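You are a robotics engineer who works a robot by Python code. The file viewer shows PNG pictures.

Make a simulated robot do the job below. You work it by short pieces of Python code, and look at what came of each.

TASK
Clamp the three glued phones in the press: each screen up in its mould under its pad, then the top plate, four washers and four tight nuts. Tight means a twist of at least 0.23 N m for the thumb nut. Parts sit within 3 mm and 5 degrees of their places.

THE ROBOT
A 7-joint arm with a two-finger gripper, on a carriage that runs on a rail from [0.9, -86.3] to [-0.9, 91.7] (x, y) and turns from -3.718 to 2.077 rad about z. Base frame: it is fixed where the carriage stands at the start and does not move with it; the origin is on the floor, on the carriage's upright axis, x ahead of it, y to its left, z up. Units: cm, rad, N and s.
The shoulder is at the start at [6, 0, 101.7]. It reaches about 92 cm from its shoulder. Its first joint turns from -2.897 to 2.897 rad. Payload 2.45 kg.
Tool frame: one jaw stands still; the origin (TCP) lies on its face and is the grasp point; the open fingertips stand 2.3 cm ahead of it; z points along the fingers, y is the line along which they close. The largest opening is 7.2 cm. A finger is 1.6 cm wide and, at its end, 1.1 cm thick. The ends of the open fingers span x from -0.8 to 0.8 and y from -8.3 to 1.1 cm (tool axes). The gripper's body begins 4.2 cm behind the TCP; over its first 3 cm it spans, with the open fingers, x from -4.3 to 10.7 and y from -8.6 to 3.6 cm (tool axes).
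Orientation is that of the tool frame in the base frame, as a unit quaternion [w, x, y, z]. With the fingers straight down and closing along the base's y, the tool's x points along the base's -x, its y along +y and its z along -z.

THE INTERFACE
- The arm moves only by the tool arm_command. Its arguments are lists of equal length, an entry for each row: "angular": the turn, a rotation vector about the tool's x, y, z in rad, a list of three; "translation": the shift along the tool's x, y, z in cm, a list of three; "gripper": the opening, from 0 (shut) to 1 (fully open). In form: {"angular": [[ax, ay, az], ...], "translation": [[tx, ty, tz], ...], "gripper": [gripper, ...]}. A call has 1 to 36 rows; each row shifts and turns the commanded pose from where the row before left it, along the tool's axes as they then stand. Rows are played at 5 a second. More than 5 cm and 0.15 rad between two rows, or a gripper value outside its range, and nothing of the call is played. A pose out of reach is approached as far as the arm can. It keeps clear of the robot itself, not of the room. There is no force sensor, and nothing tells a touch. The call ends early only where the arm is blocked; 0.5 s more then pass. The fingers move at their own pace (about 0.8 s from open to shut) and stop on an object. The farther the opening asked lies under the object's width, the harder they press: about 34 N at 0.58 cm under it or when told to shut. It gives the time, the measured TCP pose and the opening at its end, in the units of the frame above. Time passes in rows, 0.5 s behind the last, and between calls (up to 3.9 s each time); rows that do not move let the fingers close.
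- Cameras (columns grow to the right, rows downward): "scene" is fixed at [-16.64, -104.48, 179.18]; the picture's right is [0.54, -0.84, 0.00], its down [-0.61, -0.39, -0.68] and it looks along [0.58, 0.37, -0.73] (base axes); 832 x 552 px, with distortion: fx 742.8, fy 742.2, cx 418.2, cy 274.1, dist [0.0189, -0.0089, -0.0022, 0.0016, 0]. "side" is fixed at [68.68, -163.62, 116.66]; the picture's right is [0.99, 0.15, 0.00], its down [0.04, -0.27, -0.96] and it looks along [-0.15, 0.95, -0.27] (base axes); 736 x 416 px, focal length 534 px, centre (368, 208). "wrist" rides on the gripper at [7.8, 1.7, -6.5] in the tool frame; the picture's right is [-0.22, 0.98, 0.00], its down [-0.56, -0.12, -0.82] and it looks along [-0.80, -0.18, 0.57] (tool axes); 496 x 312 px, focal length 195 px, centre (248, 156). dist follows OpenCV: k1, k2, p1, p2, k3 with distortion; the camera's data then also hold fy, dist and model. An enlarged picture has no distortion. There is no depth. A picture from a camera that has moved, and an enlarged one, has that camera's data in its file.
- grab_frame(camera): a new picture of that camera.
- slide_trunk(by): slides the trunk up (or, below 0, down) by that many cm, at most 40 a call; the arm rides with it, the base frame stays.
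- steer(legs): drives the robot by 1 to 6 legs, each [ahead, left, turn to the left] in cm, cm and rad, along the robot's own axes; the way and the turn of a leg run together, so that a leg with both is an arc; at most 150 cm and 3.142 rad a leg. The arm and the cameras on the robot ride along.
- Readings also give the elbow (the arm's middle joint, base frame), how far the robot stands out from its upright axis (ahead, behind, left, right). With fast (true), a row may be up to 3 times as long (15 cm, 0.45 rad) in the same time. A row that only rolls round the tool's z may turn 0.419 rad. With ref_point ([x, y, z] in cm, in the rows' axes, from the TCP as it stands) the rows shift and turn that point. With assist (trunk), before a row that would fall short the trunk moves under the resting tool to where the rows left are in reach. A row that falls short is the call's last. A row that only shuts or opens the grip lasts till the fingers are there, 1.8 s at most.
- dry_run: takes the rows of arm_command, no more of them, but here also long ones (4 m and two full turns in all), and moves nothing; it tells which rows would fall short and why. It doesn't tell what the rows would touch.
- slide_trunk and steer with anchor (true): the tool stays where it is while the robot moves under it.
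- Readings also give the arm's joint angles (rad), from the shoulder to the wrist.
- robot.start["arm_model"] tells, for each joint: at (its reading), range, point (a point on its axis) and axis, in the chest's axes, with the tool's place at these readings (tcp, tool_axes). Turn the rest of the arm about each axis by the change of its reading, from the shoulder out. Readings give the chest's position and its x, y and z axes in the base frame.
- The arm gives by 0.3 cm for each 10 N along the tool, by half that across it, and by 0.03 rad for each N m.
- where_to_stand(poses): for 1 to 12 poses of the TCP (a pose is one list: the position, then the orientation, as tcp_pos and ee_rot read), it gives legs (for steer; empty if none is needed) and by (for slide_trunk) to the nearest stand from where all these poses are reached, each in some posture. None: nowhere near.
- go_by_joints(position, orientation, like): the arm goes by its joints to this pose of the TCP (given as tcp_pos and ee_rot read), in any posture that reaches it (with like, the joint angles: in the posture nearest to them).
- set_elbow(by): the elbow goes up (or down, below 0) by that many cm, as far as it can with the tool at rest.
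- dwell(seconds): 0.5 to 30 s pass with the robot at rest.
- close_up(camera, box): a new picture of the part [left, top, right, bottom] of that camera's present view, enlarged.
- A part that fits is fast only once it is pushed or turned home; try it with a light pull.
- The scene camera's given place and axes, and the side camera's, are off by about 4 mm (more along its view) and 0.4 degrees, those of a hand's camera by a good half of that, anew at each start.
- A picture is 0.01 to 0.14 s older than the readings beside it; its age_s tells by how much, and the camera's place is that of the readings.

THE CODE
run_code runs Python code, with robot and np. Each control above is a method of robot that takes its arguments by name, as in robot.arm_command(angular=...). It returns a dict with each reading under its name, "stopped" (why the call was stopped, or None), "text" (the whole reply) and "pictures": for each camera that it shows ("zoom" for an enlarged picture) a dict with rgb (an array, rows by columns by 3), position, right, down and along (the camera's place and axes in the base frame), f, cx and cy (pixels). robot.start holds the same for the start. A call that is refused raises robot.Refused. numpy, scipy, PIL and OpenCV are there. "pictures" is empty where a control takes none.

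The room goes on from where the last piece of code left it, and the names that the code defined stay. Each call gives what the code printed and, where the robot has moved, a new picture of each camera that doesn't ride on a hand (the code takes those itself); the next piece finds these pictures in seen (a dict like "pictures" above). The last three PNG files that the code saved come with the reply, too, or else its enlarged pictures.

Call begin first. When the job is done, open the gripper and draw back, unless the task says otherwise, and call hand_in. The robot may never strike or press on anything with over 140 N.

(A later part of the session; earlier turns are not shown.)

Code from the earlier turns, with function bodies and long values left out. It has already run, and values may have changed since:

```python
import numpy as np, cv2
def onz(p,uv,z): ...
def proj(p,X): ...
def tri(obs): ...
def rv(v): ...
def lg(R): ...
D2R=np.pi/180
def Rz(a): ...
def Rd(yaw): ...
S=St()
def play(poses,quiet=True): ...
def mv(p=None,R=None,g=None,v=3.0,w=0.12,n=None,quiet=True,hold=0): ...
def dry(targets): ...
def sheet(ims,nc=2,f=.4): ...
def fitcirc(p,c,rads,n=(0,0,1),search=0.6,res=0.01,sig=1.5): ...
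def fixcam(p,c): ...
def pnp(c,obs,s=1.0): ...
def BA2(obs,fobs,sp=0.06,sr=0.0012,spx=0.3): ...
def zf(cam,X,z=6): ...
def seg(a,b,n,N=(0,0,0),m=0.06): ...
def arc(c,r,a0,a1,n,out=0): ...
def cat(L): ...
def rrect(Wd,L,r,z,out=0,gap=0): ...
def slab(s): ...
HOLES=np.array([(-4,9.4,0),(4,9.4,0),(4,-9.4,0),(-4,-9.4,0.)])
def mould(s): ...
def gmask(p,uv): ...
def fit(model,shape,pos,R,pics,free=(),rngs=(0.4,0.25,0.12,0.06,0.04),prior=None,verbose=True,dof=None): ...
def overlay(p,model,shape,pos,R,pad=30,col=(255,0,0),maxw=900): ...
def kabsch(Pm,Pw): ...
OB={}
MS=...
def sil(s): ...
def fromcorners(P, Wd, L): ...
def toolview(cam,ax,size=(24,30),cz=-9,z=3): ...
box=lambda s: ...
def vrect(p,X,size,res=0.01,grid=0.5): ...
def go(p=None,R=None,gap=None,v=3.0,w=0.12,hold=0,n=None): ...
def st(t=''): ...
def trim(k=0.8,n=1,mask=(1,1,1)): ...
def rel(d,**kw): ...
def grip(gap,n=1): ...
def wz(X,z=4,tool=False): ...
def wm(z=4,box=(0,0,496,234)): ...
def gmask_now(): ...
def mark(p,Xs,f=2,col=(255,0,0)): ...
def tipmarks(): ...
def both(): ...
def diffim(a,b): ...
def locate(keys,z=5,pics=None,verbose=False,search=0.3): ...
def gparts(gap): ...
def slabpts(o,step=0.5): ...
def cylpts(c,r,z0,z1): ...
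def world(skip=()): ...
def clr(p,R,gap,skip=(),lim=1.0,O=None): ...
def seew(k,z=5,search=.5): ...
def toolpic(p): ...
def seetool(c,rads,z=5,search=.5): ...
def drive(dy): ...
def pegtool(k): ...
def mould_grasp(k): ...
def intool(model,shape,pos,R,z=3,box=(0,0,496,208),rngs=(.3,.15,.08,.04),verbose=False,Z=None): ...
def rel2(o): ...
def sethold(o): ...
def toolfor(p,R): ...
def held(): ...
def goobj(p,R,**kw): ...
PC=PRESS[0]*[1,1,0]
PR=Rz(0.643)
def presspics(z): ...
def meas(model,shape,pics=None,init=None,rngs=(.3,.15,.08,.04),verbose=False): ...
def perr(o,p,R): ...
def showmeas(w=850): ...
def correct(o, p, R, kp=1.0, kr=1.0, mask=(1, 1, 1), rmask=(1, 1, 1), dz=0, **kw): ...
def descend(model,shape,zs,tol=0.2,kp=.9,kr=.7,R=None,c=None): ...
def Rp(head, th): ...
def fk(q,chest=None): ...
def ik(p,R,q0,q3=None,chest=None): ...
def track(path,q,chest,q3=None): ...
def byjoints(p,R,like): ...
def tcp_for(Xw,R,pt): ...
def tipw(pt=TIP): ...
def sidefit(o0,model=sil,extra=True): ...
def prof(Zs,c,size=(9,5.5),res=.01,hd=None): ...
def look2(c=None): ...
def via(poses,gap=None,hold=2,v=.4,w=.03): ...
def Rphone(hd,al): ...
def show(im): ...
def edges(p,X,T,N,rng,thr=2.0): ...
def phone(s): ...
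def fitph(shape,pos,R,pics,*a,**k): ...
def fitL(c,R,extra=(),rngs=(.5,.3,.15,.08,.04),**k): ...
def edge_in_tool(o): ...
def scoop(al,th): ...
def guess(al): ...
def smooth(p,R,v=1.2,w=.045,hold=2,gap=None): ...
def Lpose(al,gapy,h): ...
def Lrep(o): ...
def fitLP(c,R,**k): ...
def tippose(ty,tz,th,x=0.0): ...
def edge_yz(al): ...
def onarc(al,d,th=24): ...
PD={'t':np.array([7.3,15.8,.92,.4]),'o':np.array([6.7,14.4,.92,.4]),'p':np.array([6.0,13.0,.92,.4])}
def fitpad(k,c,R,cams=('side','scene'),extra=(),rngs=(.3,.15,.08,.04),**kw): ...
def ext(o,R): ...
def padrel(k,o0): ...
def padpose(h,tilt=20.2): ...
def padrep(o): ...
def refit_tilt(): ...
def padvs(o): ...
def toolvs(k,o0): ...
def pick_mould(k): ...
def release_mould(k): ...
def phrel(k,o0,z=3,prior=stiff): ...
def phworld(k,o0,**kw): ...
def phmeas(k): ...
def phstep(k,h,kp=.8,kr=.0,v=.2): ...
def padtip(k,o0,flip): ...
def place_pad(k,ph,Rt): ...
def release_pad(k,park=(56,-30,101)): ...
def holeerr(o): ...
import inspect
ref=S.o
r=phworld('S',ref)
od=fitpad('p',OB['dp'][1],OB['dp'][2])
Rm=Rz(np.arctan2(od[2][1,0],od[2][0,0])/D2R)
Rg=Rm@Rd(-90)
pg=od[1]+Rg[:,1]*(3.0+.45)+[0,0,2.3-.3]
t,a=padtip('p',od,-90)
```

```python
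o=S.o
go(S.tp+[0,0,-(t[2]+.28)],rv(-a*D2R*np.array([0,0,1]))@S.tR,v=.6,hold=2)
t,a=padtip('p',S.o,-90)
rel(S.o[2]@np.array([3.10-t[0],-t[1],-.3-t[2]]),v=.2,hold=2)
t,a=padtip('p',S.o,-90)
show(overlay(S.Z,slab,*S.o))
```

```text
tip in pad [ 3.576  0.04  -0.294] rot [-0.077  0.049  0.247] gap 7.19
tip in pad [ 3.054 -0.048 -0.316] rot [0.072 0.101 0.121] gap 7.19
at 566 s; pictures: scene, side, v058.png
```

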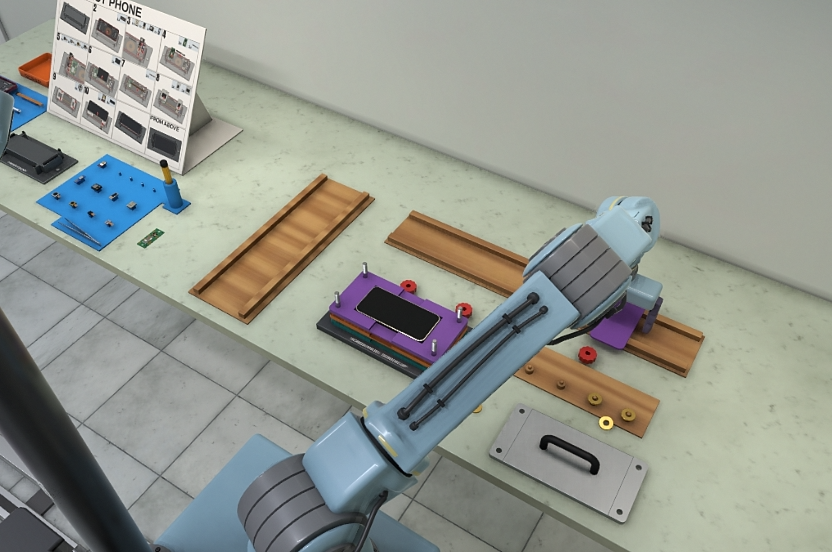

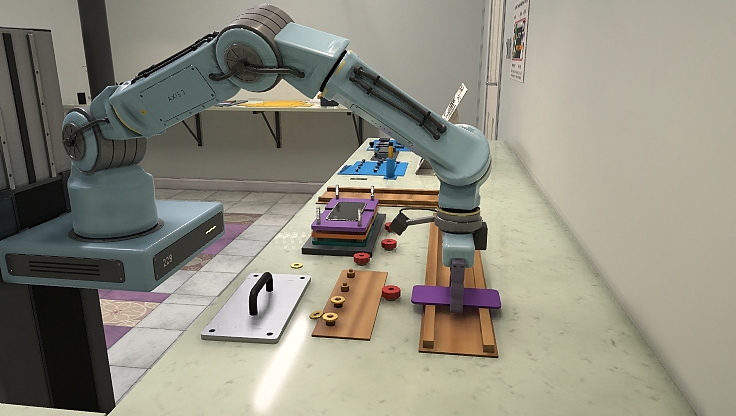

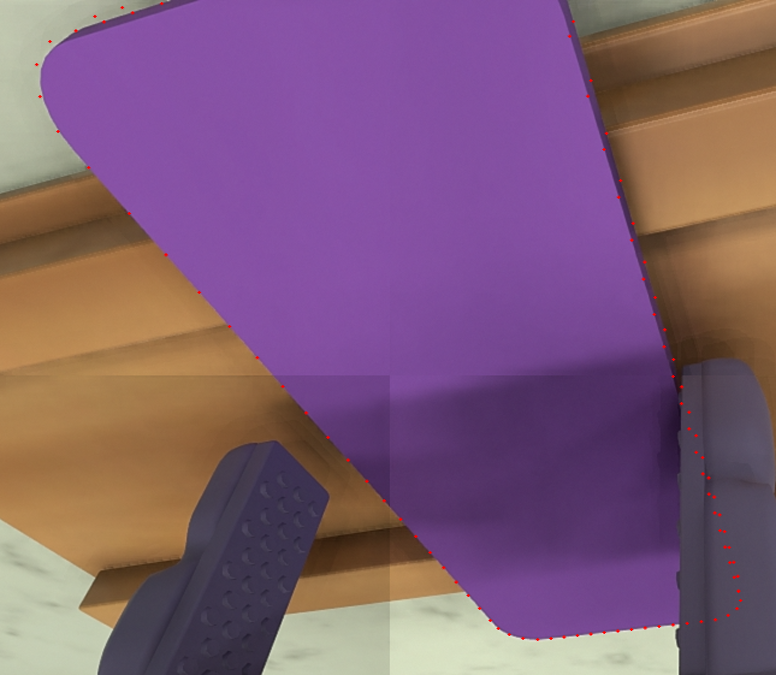

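```python
print(grip(6.3,2),grip(5.65,3))
t,a=padtip('p',S.o,-90);sethold(S.o)
rel((0,0,1.2),v=.3,hold=2)
t,a=padtip('p',(None,*held()),-90);sethold(S.o)
sh=fit(slab,PD['p'],S.o[1],S.o[2],[S.Z],free=(1,),rngs=(.3,.15,.08,.04))
rel((0,0,8),v=1.5,hold=1)
t,a=padtip('p',(None,*held()),-90)
show(overlay(S.Z,slab,*S.o));st()
```

```text
6.27 5.9
tip in pad [ 3.04  -0.057 -0.257] rot [ 0.596  0.273 -0.828] gap 5.9
tip in pad [ 3.033 -0.061 -0.26 ] rot [ 0.583  0.26  -0.855] gap 5.9
fit pos [ 70.711 -89.45   83.05 ] yaw 90.66 tilt deg [-0.019 -0.104] shape [ 6.   13.21  0.92  0.4 ] n [44] inl 0.91
tip in pad [ 2.975 -0.04  -0.285] rot [ 0.184 -0.1   -0.438] gap 5.9
 p [ 70.7  -86.52  93.08] e [-0.078 -0.019 -0.044] er [ 0.    -0.115 -0.013] gap 5.9 q [ 0.41  0.97  0.49  1.15 -0.82  1.32 -0.3 ] t 570.9
at 571 s; pictures: scene, side, v059.png
```

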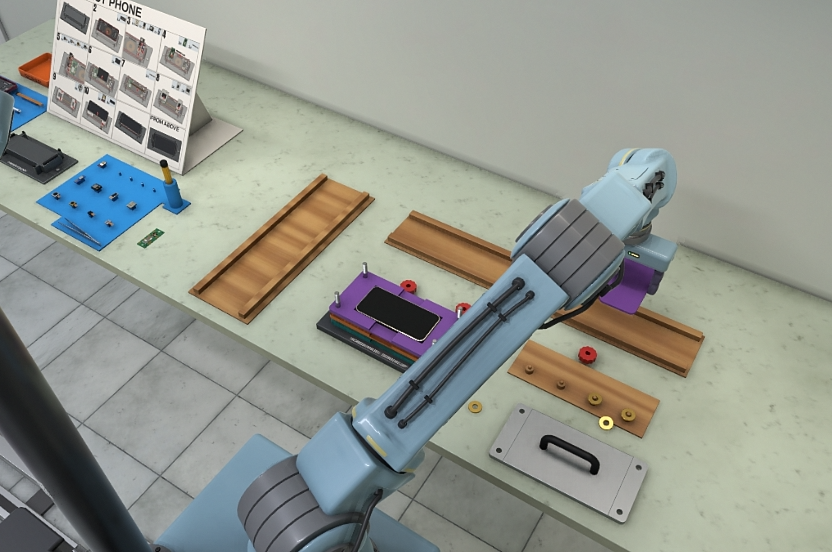

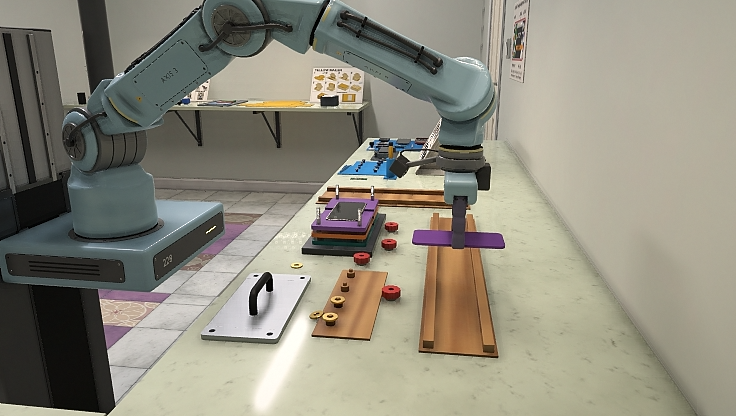

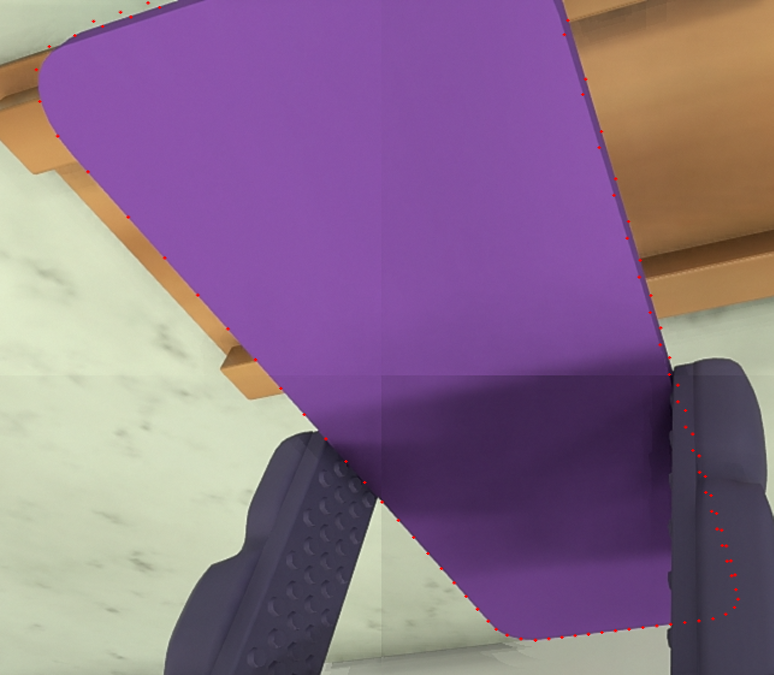

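```python
sethold(S.o)
smooth((58,-88,101),Rd(-45),v=2.5,w=.09)
drive(33)
p_,R_=toolfor(PC+[0,0,97],PR);smooth(p_,R_,v=2,w=.09);st()
o=fitpad('p',*held(),verbose=True);sethold(o)
o=fit(slab,PD['p'],o[1],o[2],S.pics,free=(0,1),rngs=(.2,.1,.05))
show(sheet([overlay(p,slab,*o) for p in S.pics],2,1))
```

```text
carriage [0.28, -42.37, -0.005] [0.29, -42.06, 101.86] None
 p [ 51.81 -58.97  98.96] e [ 0.254 -0.176 -0.055] er [-0.023 -0.063  0.282] gap 5.9 q [ 0.52  0.48  0.24  1.85 -0.4   0.96  1.08] t 581.8
fit pos [ 48.698 -59.003  96.96 ] yaw 0.61 tilt deg [ 0.136 -0.251] shape  n [94, 107] inl 0.89
fit pos [ 48.695 -59.006  96.96 ] yaw 0.65 tilt deg [ 0.155 -0.254] shape [ 5.989 12.99   0.92   0.4  ] n [94, 107] inl 0.94
at 582 s; pictures: scene, side, v060.png
```

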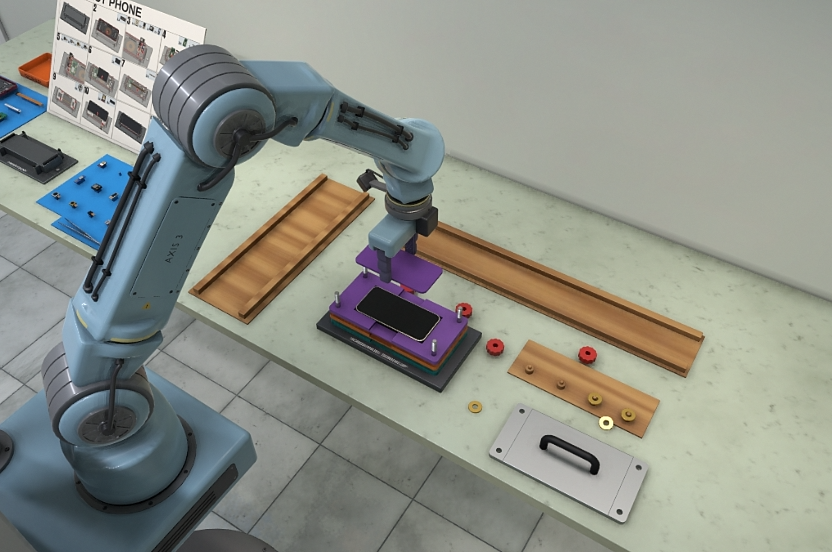

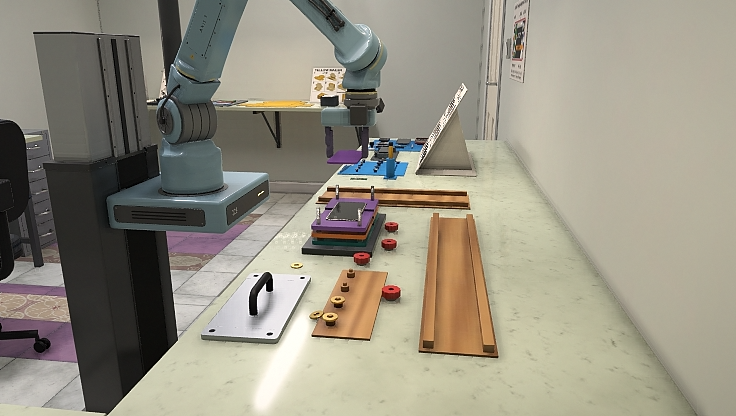

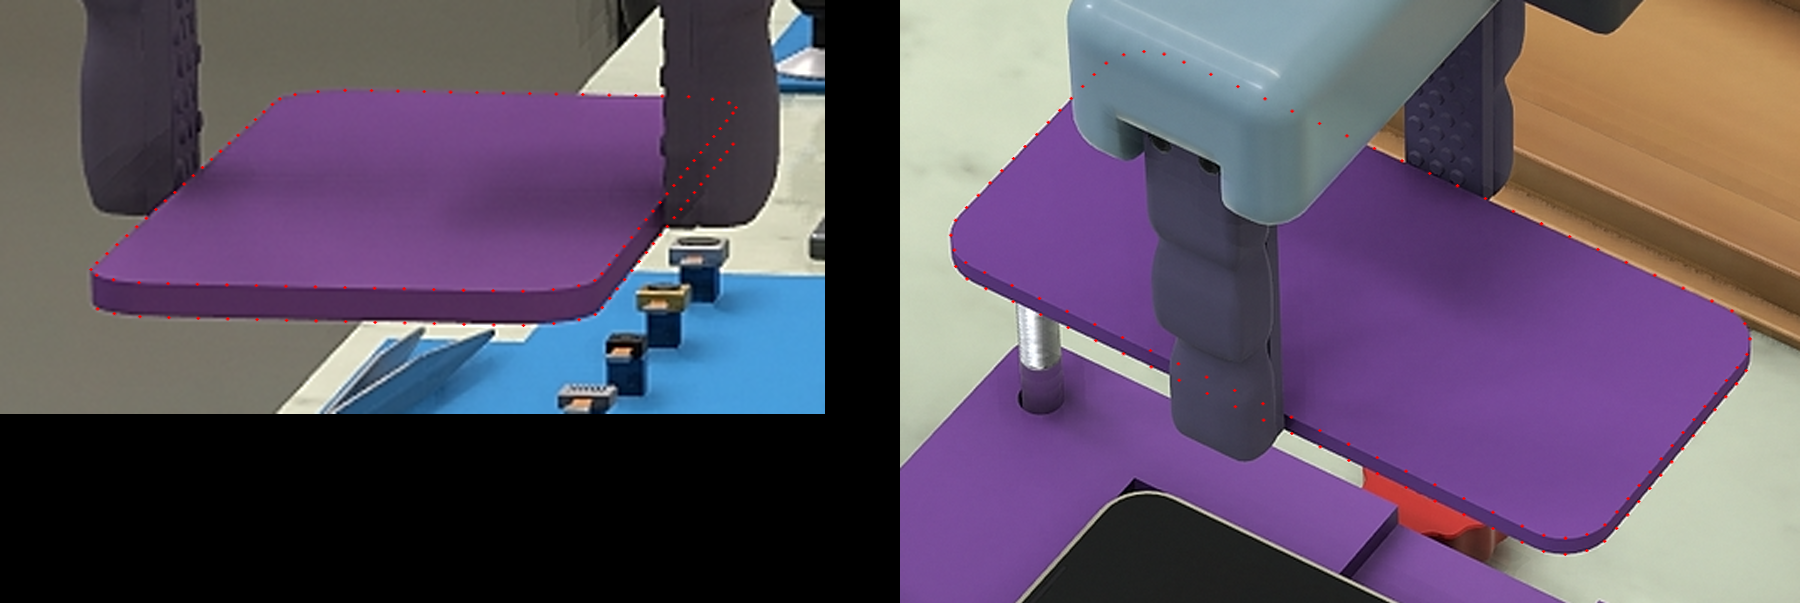

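```python
o=place_pad('p','hS',PR)
show(sheet([overlay(p,slab,*o) for p in S.pics],2,1))
```

```text
[ 0.134 -0.226  2.353] [-0.103  0.194 -0.039]
[ 0.039 -0.085  1.339] [-0.137  0.22  -0.049]
[ 0.018 -0.014  0.481] [ 0.141 -0.208 -0.057]
[-0.176 -0.023  0.005] [ 0.502 -0.884  1.613]
[-0.16  -0.03   0.002] [ 0.521 -1.426  1.603]
at 589 s; pictures: scene, side, v061.png
```

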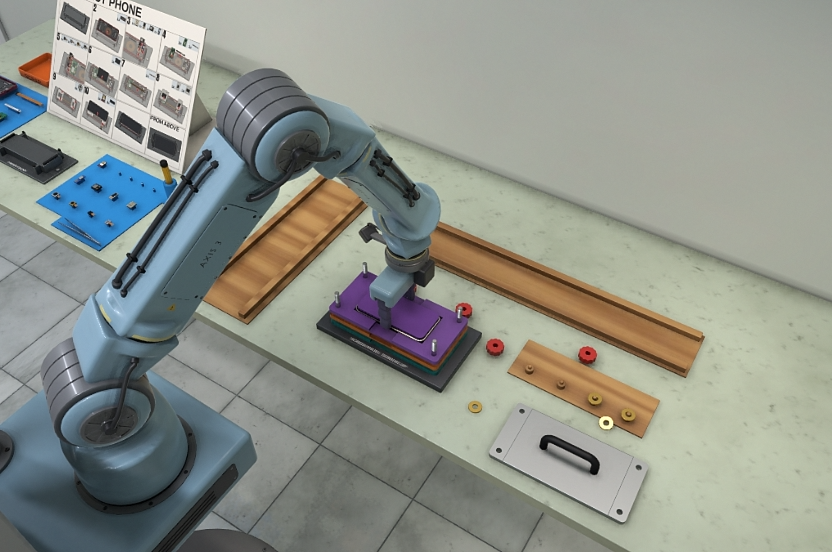

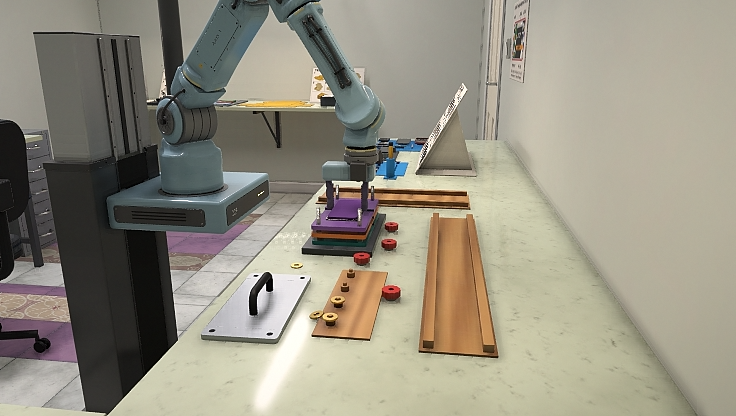

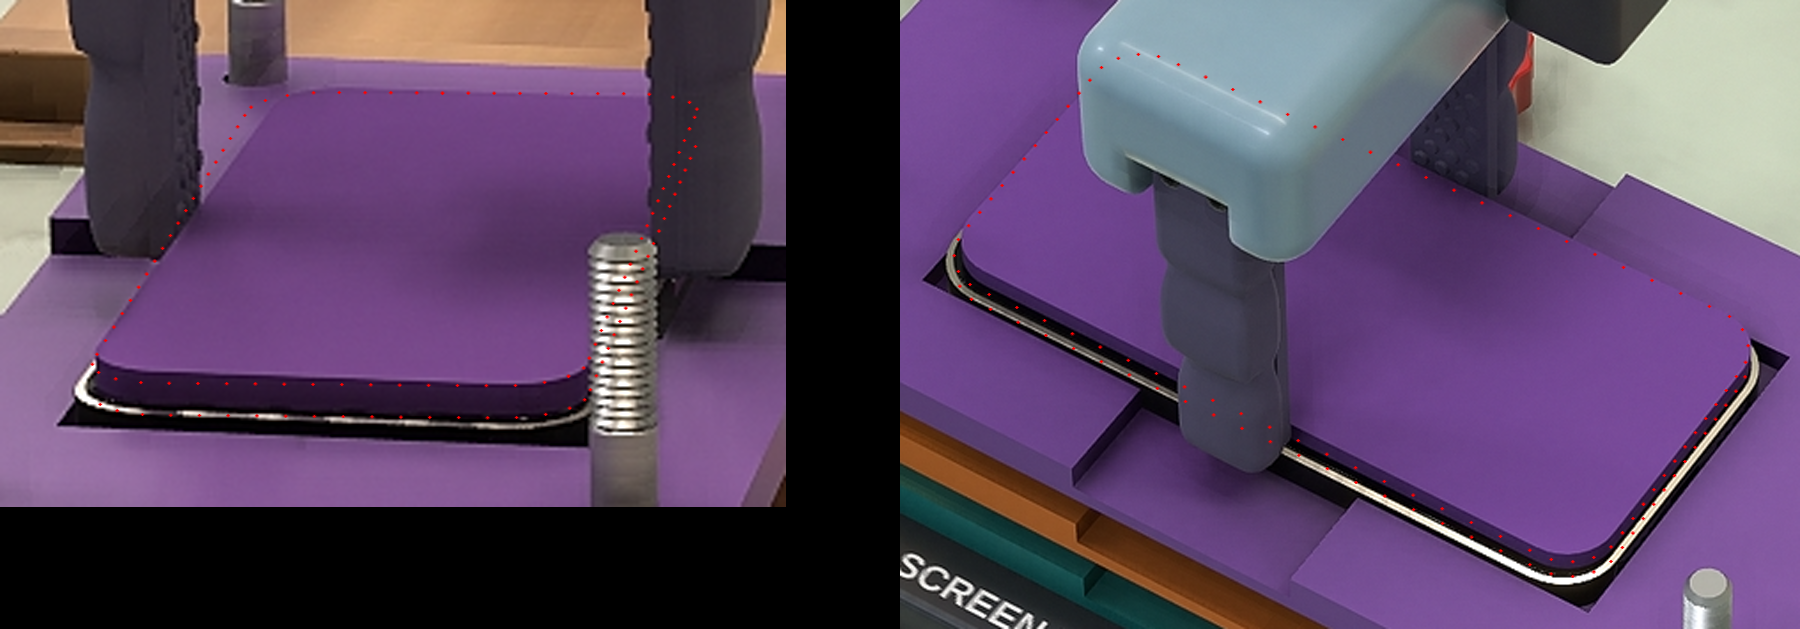

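```python
print(held()[0],S.p)
top=OB['hS'][1][2];cc=(OB['hS'][1]*[1,1,0]+PC)/2
def slabtop(s): return rrect(s[0],s[1],s[2],0)
def mp(init):
    S.pics=[zf(cam,init[0],5.5) for cam in('side','scene')]
    o=fit(slabtop,PD['p'],init[0],init[1],S.pics,rngs=(.1,.06,.04,.03),verbose=True);e,er=perr(o,cc+[0,0,top+.4],PR);print(e,er);S.o=o;return o,e
o,e=mp((np.array([cc[0]+.1,cc[1],top+.4+.15]),PR))
show(sheet([overlay(p,slab,*o) for p in S.pics],2,1))
```

```text
[ 48.36  -58.776  85.876] [ 51.47 -58.74  87.88]
fit pos [ 48.551 -58.754  85.916] yaw 0.62 tilt deg [ 0.18  -0.212] shape  n [65, 66] inl 0.84
[ 0.016 -0.005  0.045] [ 0.18  -0.212 -0.022]
at 589 s; pictures: v062.png
```

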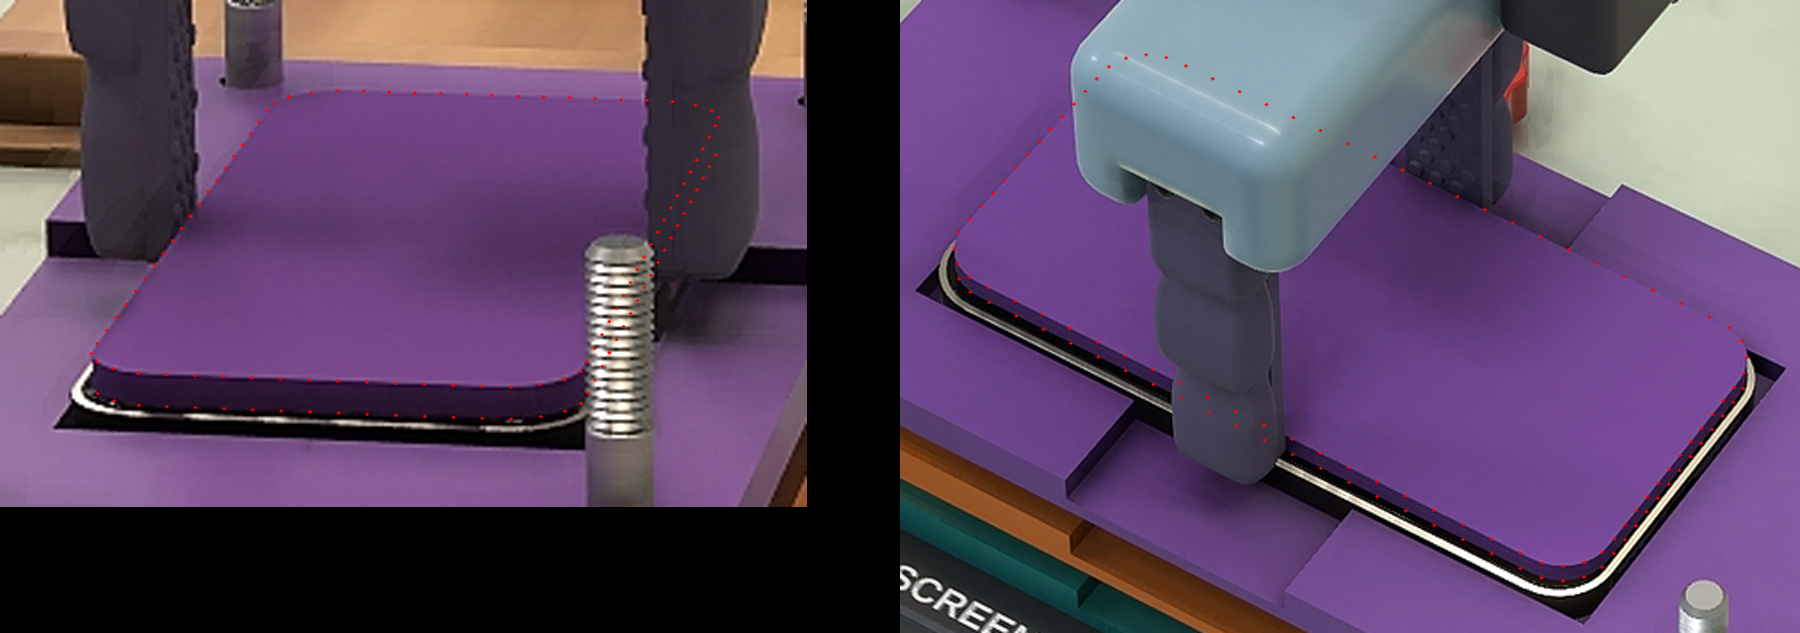

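```python
rel((0,0,-.05),v=.1,hold=2);o,e=mp((o[1]-[0,0,.03],o[2]))
grip(6.7,3);rel(S.tR[:,1]*.22,v=.12,hold=1);rel((0,0,1.2),v=.3);rel((0,0,12),v=2.5)
o,e=mp((o[1],o[2]));OB['dp']=o;padvs(o)
show(sheet([overlay(p,slab,*o) for p in S.pics],2,1))
# plate
pl=np.array([41.7,-93.3,80.8])
Ps=[zf('scene',pl+[0,0,1],4),zf('side',pl+[0,0,1],4)]
show(Ps[0]['rgb']);show(Ps[1]['rgb'])
```

```text
fit pos [ 48.554 -58.756  85.862] yaw 0.61 tilt deg [ 0.012 -0.06 ] shape  n [66, 65] inl 0.84
[ 0.02  -0.007 -0.01 ] [ 0.012 -0.06  -0.033]
fit pos [ 48.547 -58.757  85.864] yaw 0.62 tilt deg [-0.019  0.021] shape  n [80, 80] inl 0.89
[ 0.012 -0.008 -0.007] [-0.019  0.021 -0.021]
vs press [-0.038  0.023 85.864] yaw -0.02
at 594 s; pictures: scene, side, v063.png, v064.png, v065.png
```

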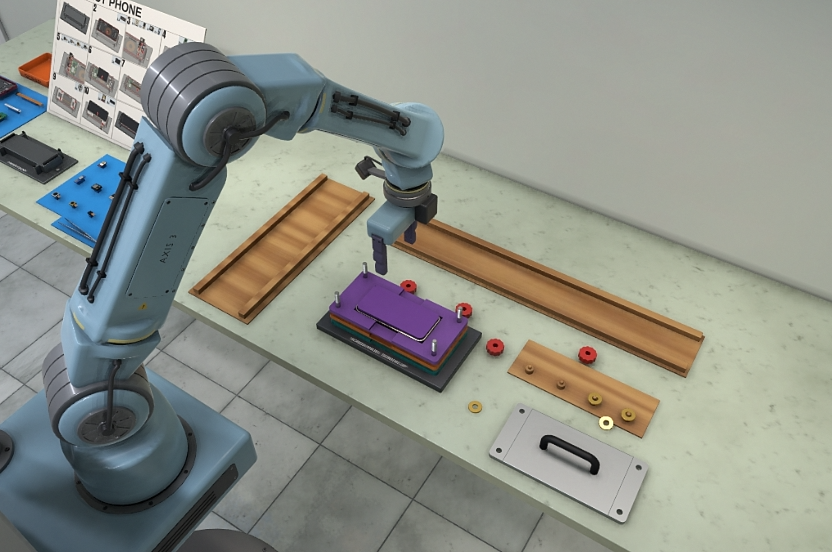

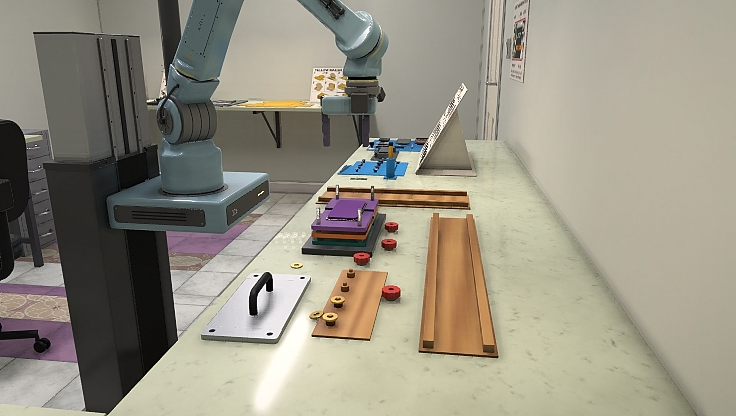

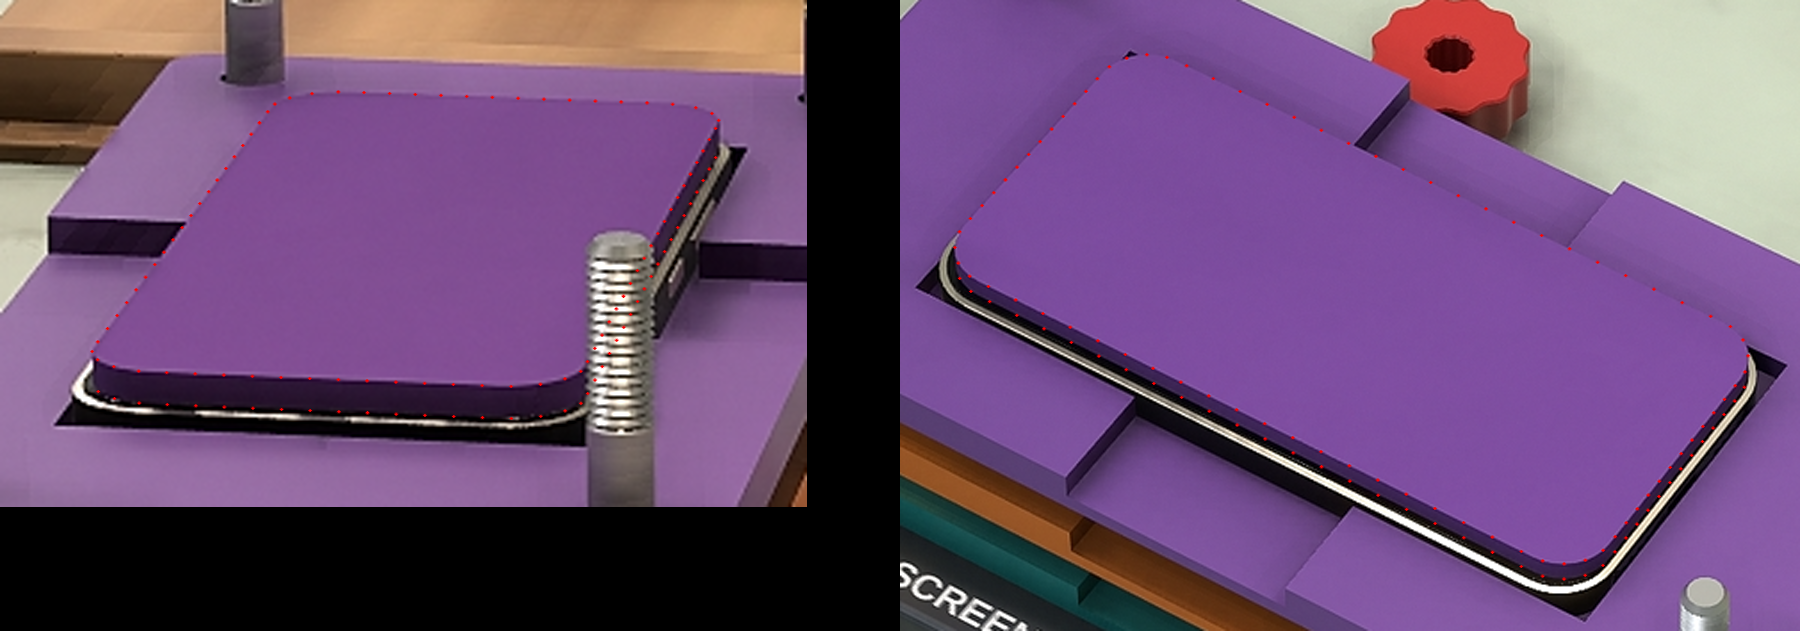

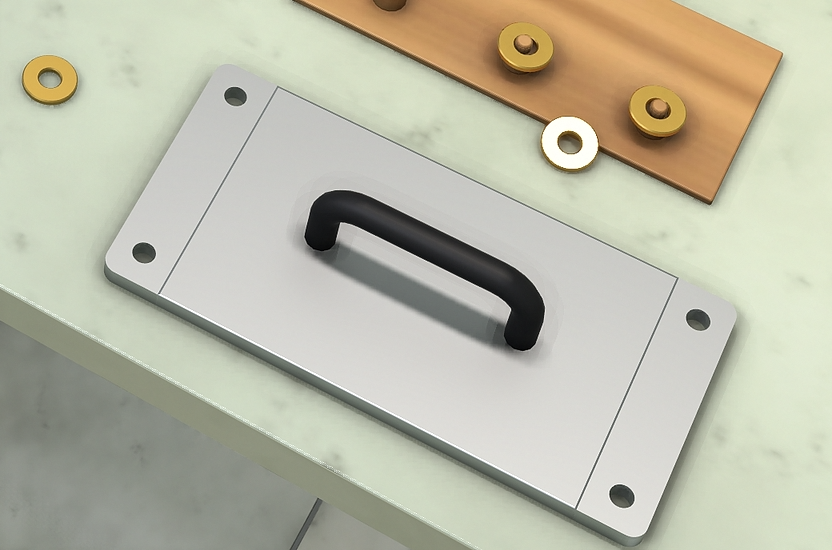

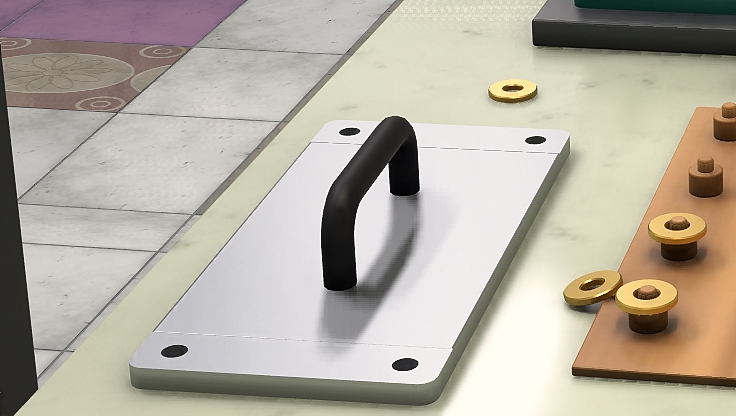

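```python
def plate(s): # W,L,r,T,hole r, line y
    o=[rrect(s[0],s[1],s[2],0),rrect(s[0],s[1],s[2],-s[3],1)]+[arc(h,s[4],0,2*np.pi,14) for h in HOLES]
    return cat(o)
PS=np.array([10.6,21.2,.61,.8,.44])
Ps=[zf('scene',pl,3.6),zf('side',pl,3.6)]
o=fit(plate,PS,pl,Rz(.6),Ps,rngs=(.5,.3,.15,.08))
o=fit(plate,PS,o[1],o[2],Ps,free=(0,1,2,3,4),rngs=(.12,.08,.05,.04));OP=o
show(sheet([overlay(p,plate,*o) for p in Ps],2,1))
# handle
def hpts(h,r,L):
    return [o[1]+o[2]@np.array(v) for v in [(0,L,0),(0,-L,0),(0,0,h),(0,2,h),(-0,-2,h),(0,0,h+r),(r,L,0),(-r,L,0),(r,-L,0),(-r,-L,0)]]
Ph=[zf('scene',o[1]+[0,0,2],6),zf('side',o[1]+[0,0,2],6)]
show(sheet([mark(p,hpts(3.2,.55,4.2),1) for p in Ph],2,1))
```

```text
fit pos [ 41.922 -93.403  80.776] yaw 2.06 tilt deg [-0.    -0.015] shape  n [161, 173] inl 0.94
fit pos [ 41.923 -93.403  80.775] yaw 2.06 tilt deg [-0.002 -0.005] shape [10.604 21.204  0.625  0.799  0.433] n [161, 173] inl 0.93
at 594 s; pictures: v066.png, v067.png
```

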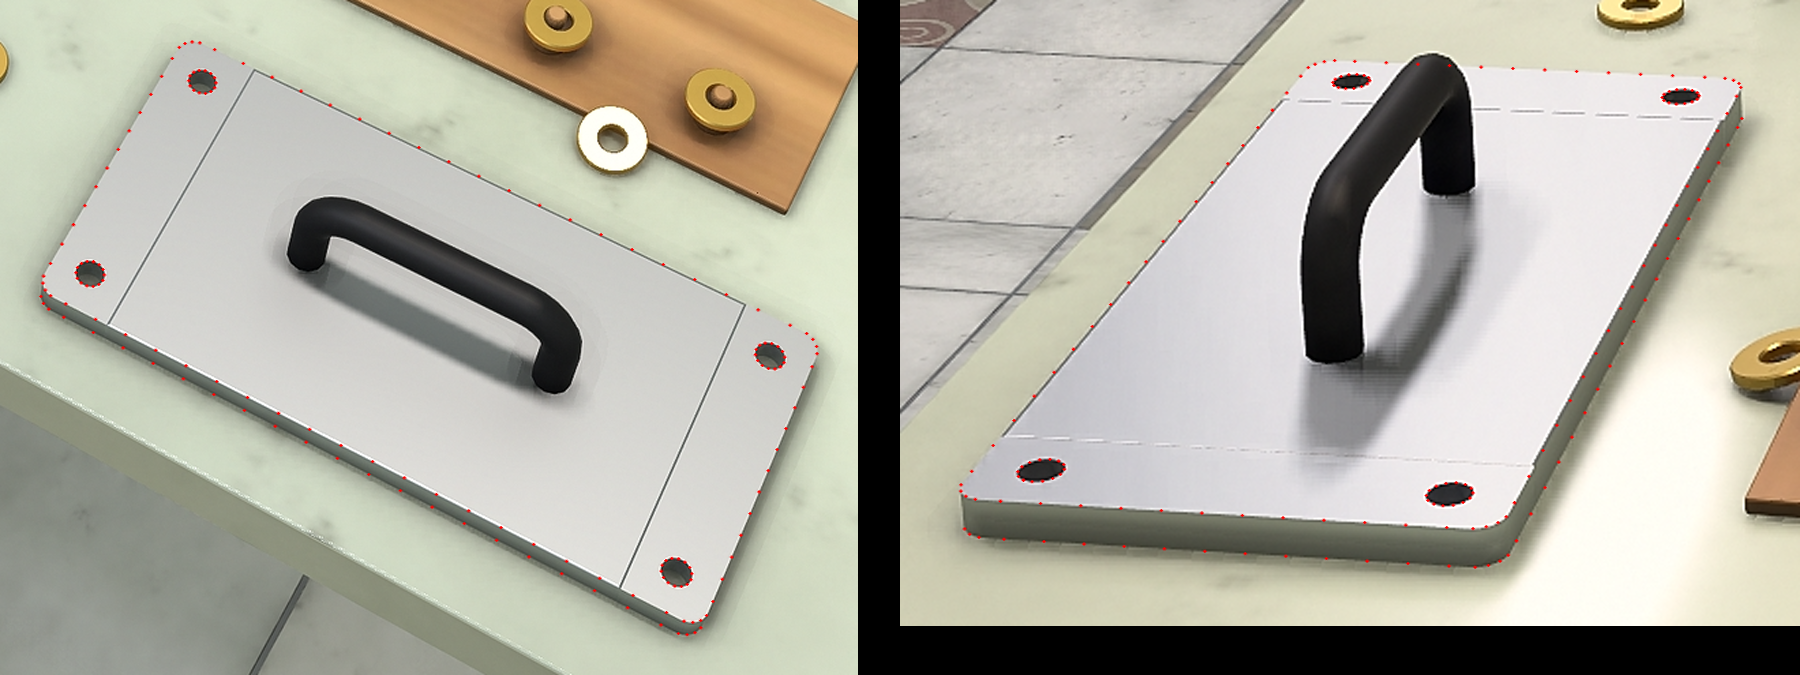

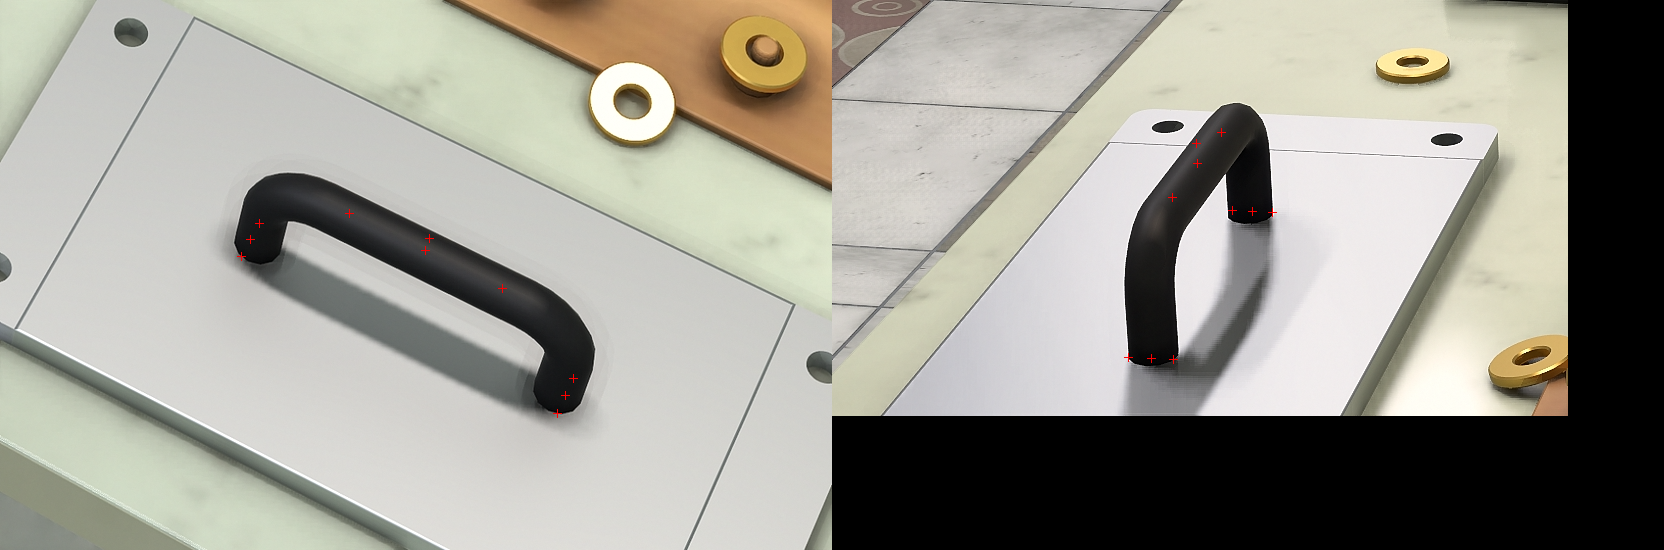

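```python
PS=np.array([10.6,21.2,.62,.8,.435]);OB['plate']=(PS,OP[1],OP[2])
Rm=Rz(2.06);Rg=Rm@Rd(-90)
pg=OP[1]+[0,0,3.2+.6]+Rg[:,1]*(.6+.7)
print(pg,dry([(pg+[0,0,14],Rg),(pg,Rg)]))
smooth(pg+[0,0,14],Rg,v=3,w=.1,gap=3.0)
go(pg+[0,0,4],v=2,hold=2);trim();st()
def pltip(o0):
    Z=wm(3,(0,0,496,208));o=fit(plate,PS,o0[1],o0[2],[Z],rngs=(.4,.2,.1,.05),verbose=True);S.o=o;S.Z=Z
    t=o[2].T@(tipw()-o[1]);a=lg(o[2].T@S.R@Rd(-90).T)/D2R;print('tip in plate',t,'rot',a,'gap',S.gap);return t,a
t,a=pltip(OP)
show(overlay(S.Z,plate,*S.o))
```

```text
[ 43.222 -93.356  84.575] every row is in reach
 p [ 43.28 -93.48  88.73] e [ 0.058 -0.124  0.155] er [-0.088  0.404 -0.115] gap 2.98 q [ 1.03  0.94  0.18  1.28 -0.48  1.1   0.42] t 601.0
fit pos [ 41.916 -93.464  80.857] yaw 2.01 tilt deg [0.129 0.031] shape  n [65] inl 1.00
tip in plate [ 1.344 -0.054  5.574] rot [-0.204  0.38  -0.065] gap 2.98
at 601 s; pictures: scene, side, v068.png
```

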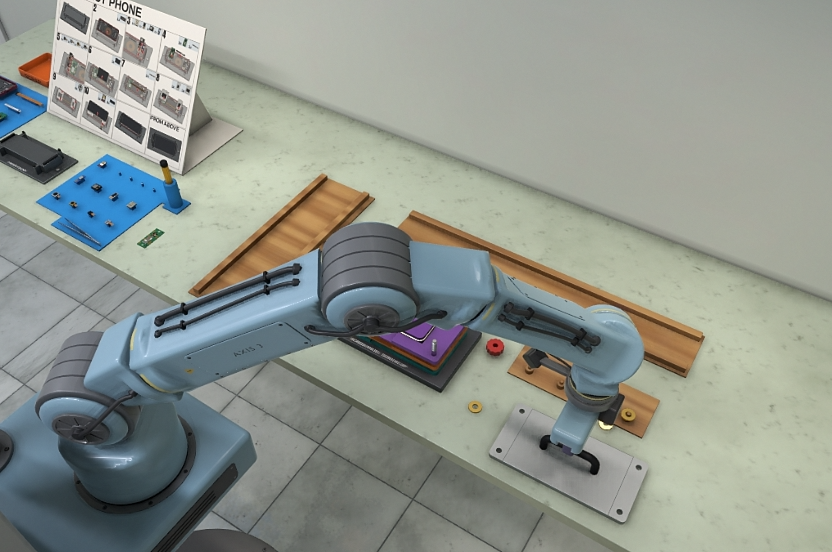

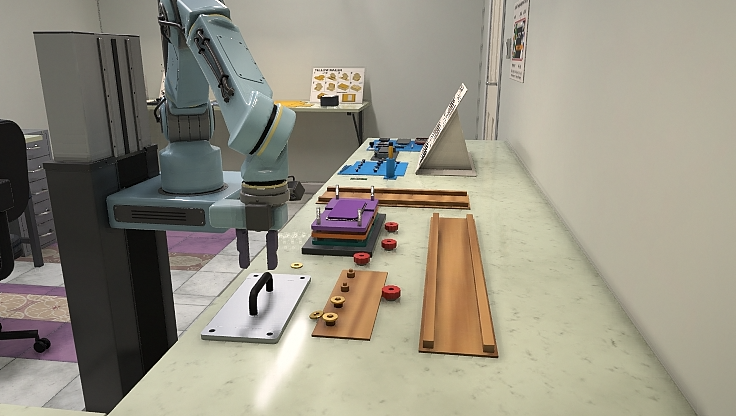

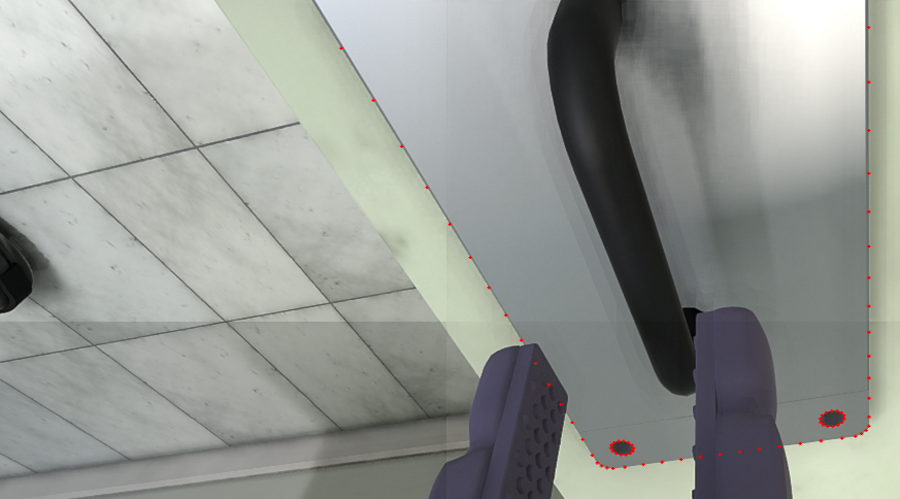

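```python
go(S.tp+[0,0,1.5-t[2]],rv(-.6*a*D2R)@S.tR,v=.8,hold=2)
t,a=pltip(S.o)
rel(S.o[2]@np.array([.72-t[0],-t[1],1.5-t[2]]),v=.2,hold=2)
t,a=pltip(S.o)
show(overlay(S.Z,plate,*S.o))
Ph=[zf('scene',OP[1]+[0,0,2],6),zf('side',OP[1]+[0,0,2],6)];show(sheet(Ph,2,1))
```

```text
fit pos [ 41.905 -93.517  80.713] yaw 1.85 tilt deg [ 0.006 -0.033] shape  n [65] inl 1.00
tip in plate [ 1.136 -0.116  1.416] rot [ 0.074 -0.049 -0.064] gap 2.98
fit pos [ 41.798 -93.48   80.737] yaw 1.98 tilt deg [ 0.042 -0.019] shape  n [68] inl 1.00
tip in plate [0.74  0.108 1.523] rot [ 0.038 -0.062 -0.039] gap 2.98
at 604 s; pictures: scene, side, v069.png, v070.png
```

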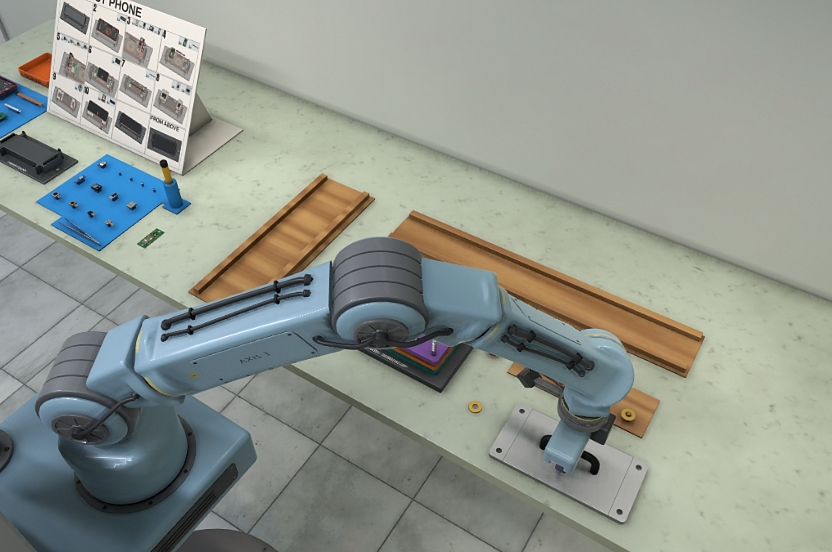

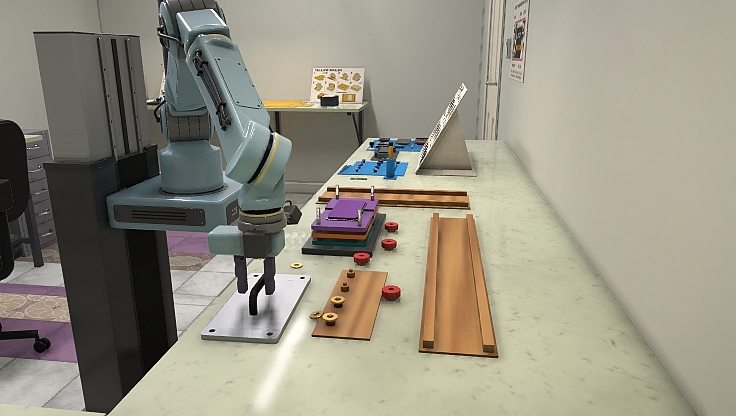

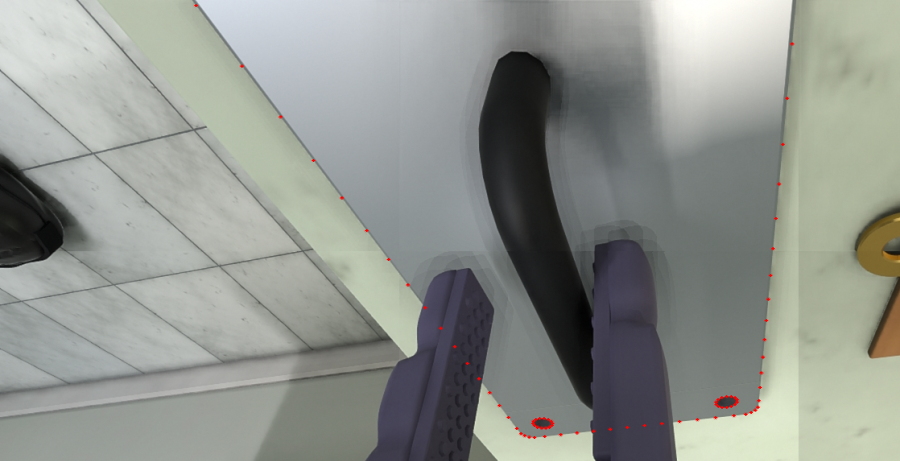

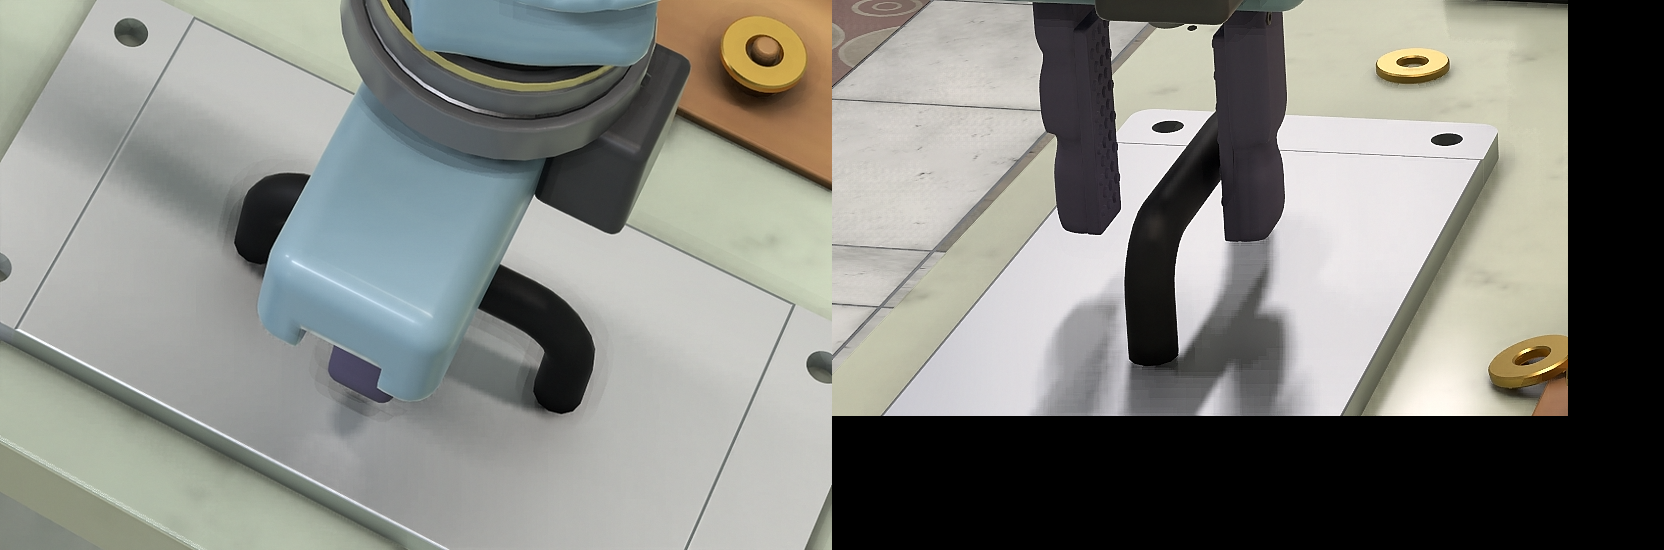

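```python
rel(S.o[2]@np.array([-.1,-.07,0]),v=.15,hold=2)
t,a=pltip(S.o)
print(grip(1.6,2),grip(1.2,2),grip(0,3))
t,a=pltip(S.o);sethold(S.o)
rel((0,0,1.3),v=.25,hold=3);st()
t,a=pltip((None,*held()));sethold(S.o)
o=fit(plate,PS,*held(),[zf('scene',held()[0],3.6),zf('side',held()[0],3.6)],rngs=(.3,.15,.08,.04))
```

```text
fit pos [ 41.857 -93.385  80.843] yaw 1.98 tilt deg [ 0.032 -0.041] shape  n [67] inl 1.00
tip in plate [ 0.697 -0.035  1.517] rot [ 0.05  -0.041 -0.032] gap 2.98
1.62 1.23 1.13
fit pos [ 41.906 -93.42   80.834] yaw 1.97 tilt deg [0.051 0.202] shape  n [46] inl 1.00
tip in plate [ 0.595 -0.006  1.528] rot [ 0.024 -0.121 -0.028] gap 1.13
 p [ 42.54 -93.43  85.9 ] e [-0.166 -0.103  0.016] er [-0.04   0.149 -0.154] gap 1.13 q [ 1.04  0.97  0.18  1.31 -0.46  1.03  0.43] t 609.3
fit pos [ 41.948 -93.441  82.071] yaw 1.97 tilt deg [0.044 0.058] shape  n [46] inl 1.00
tip in plate [ 0.594 -0.005  1.53 ] rot [ 0.034 -0.138 -0.023] gap 1.13
fit pos [ 42.018 -93.389  82.075] yaw 2.05 tilt deg [ 0.009 -0.049] shape  n [157, 163] inl 0.88
at 609 s; pictures: scene, side, 1455_zoom.png, 1456_zoom.png, 1457_zoom.png
```

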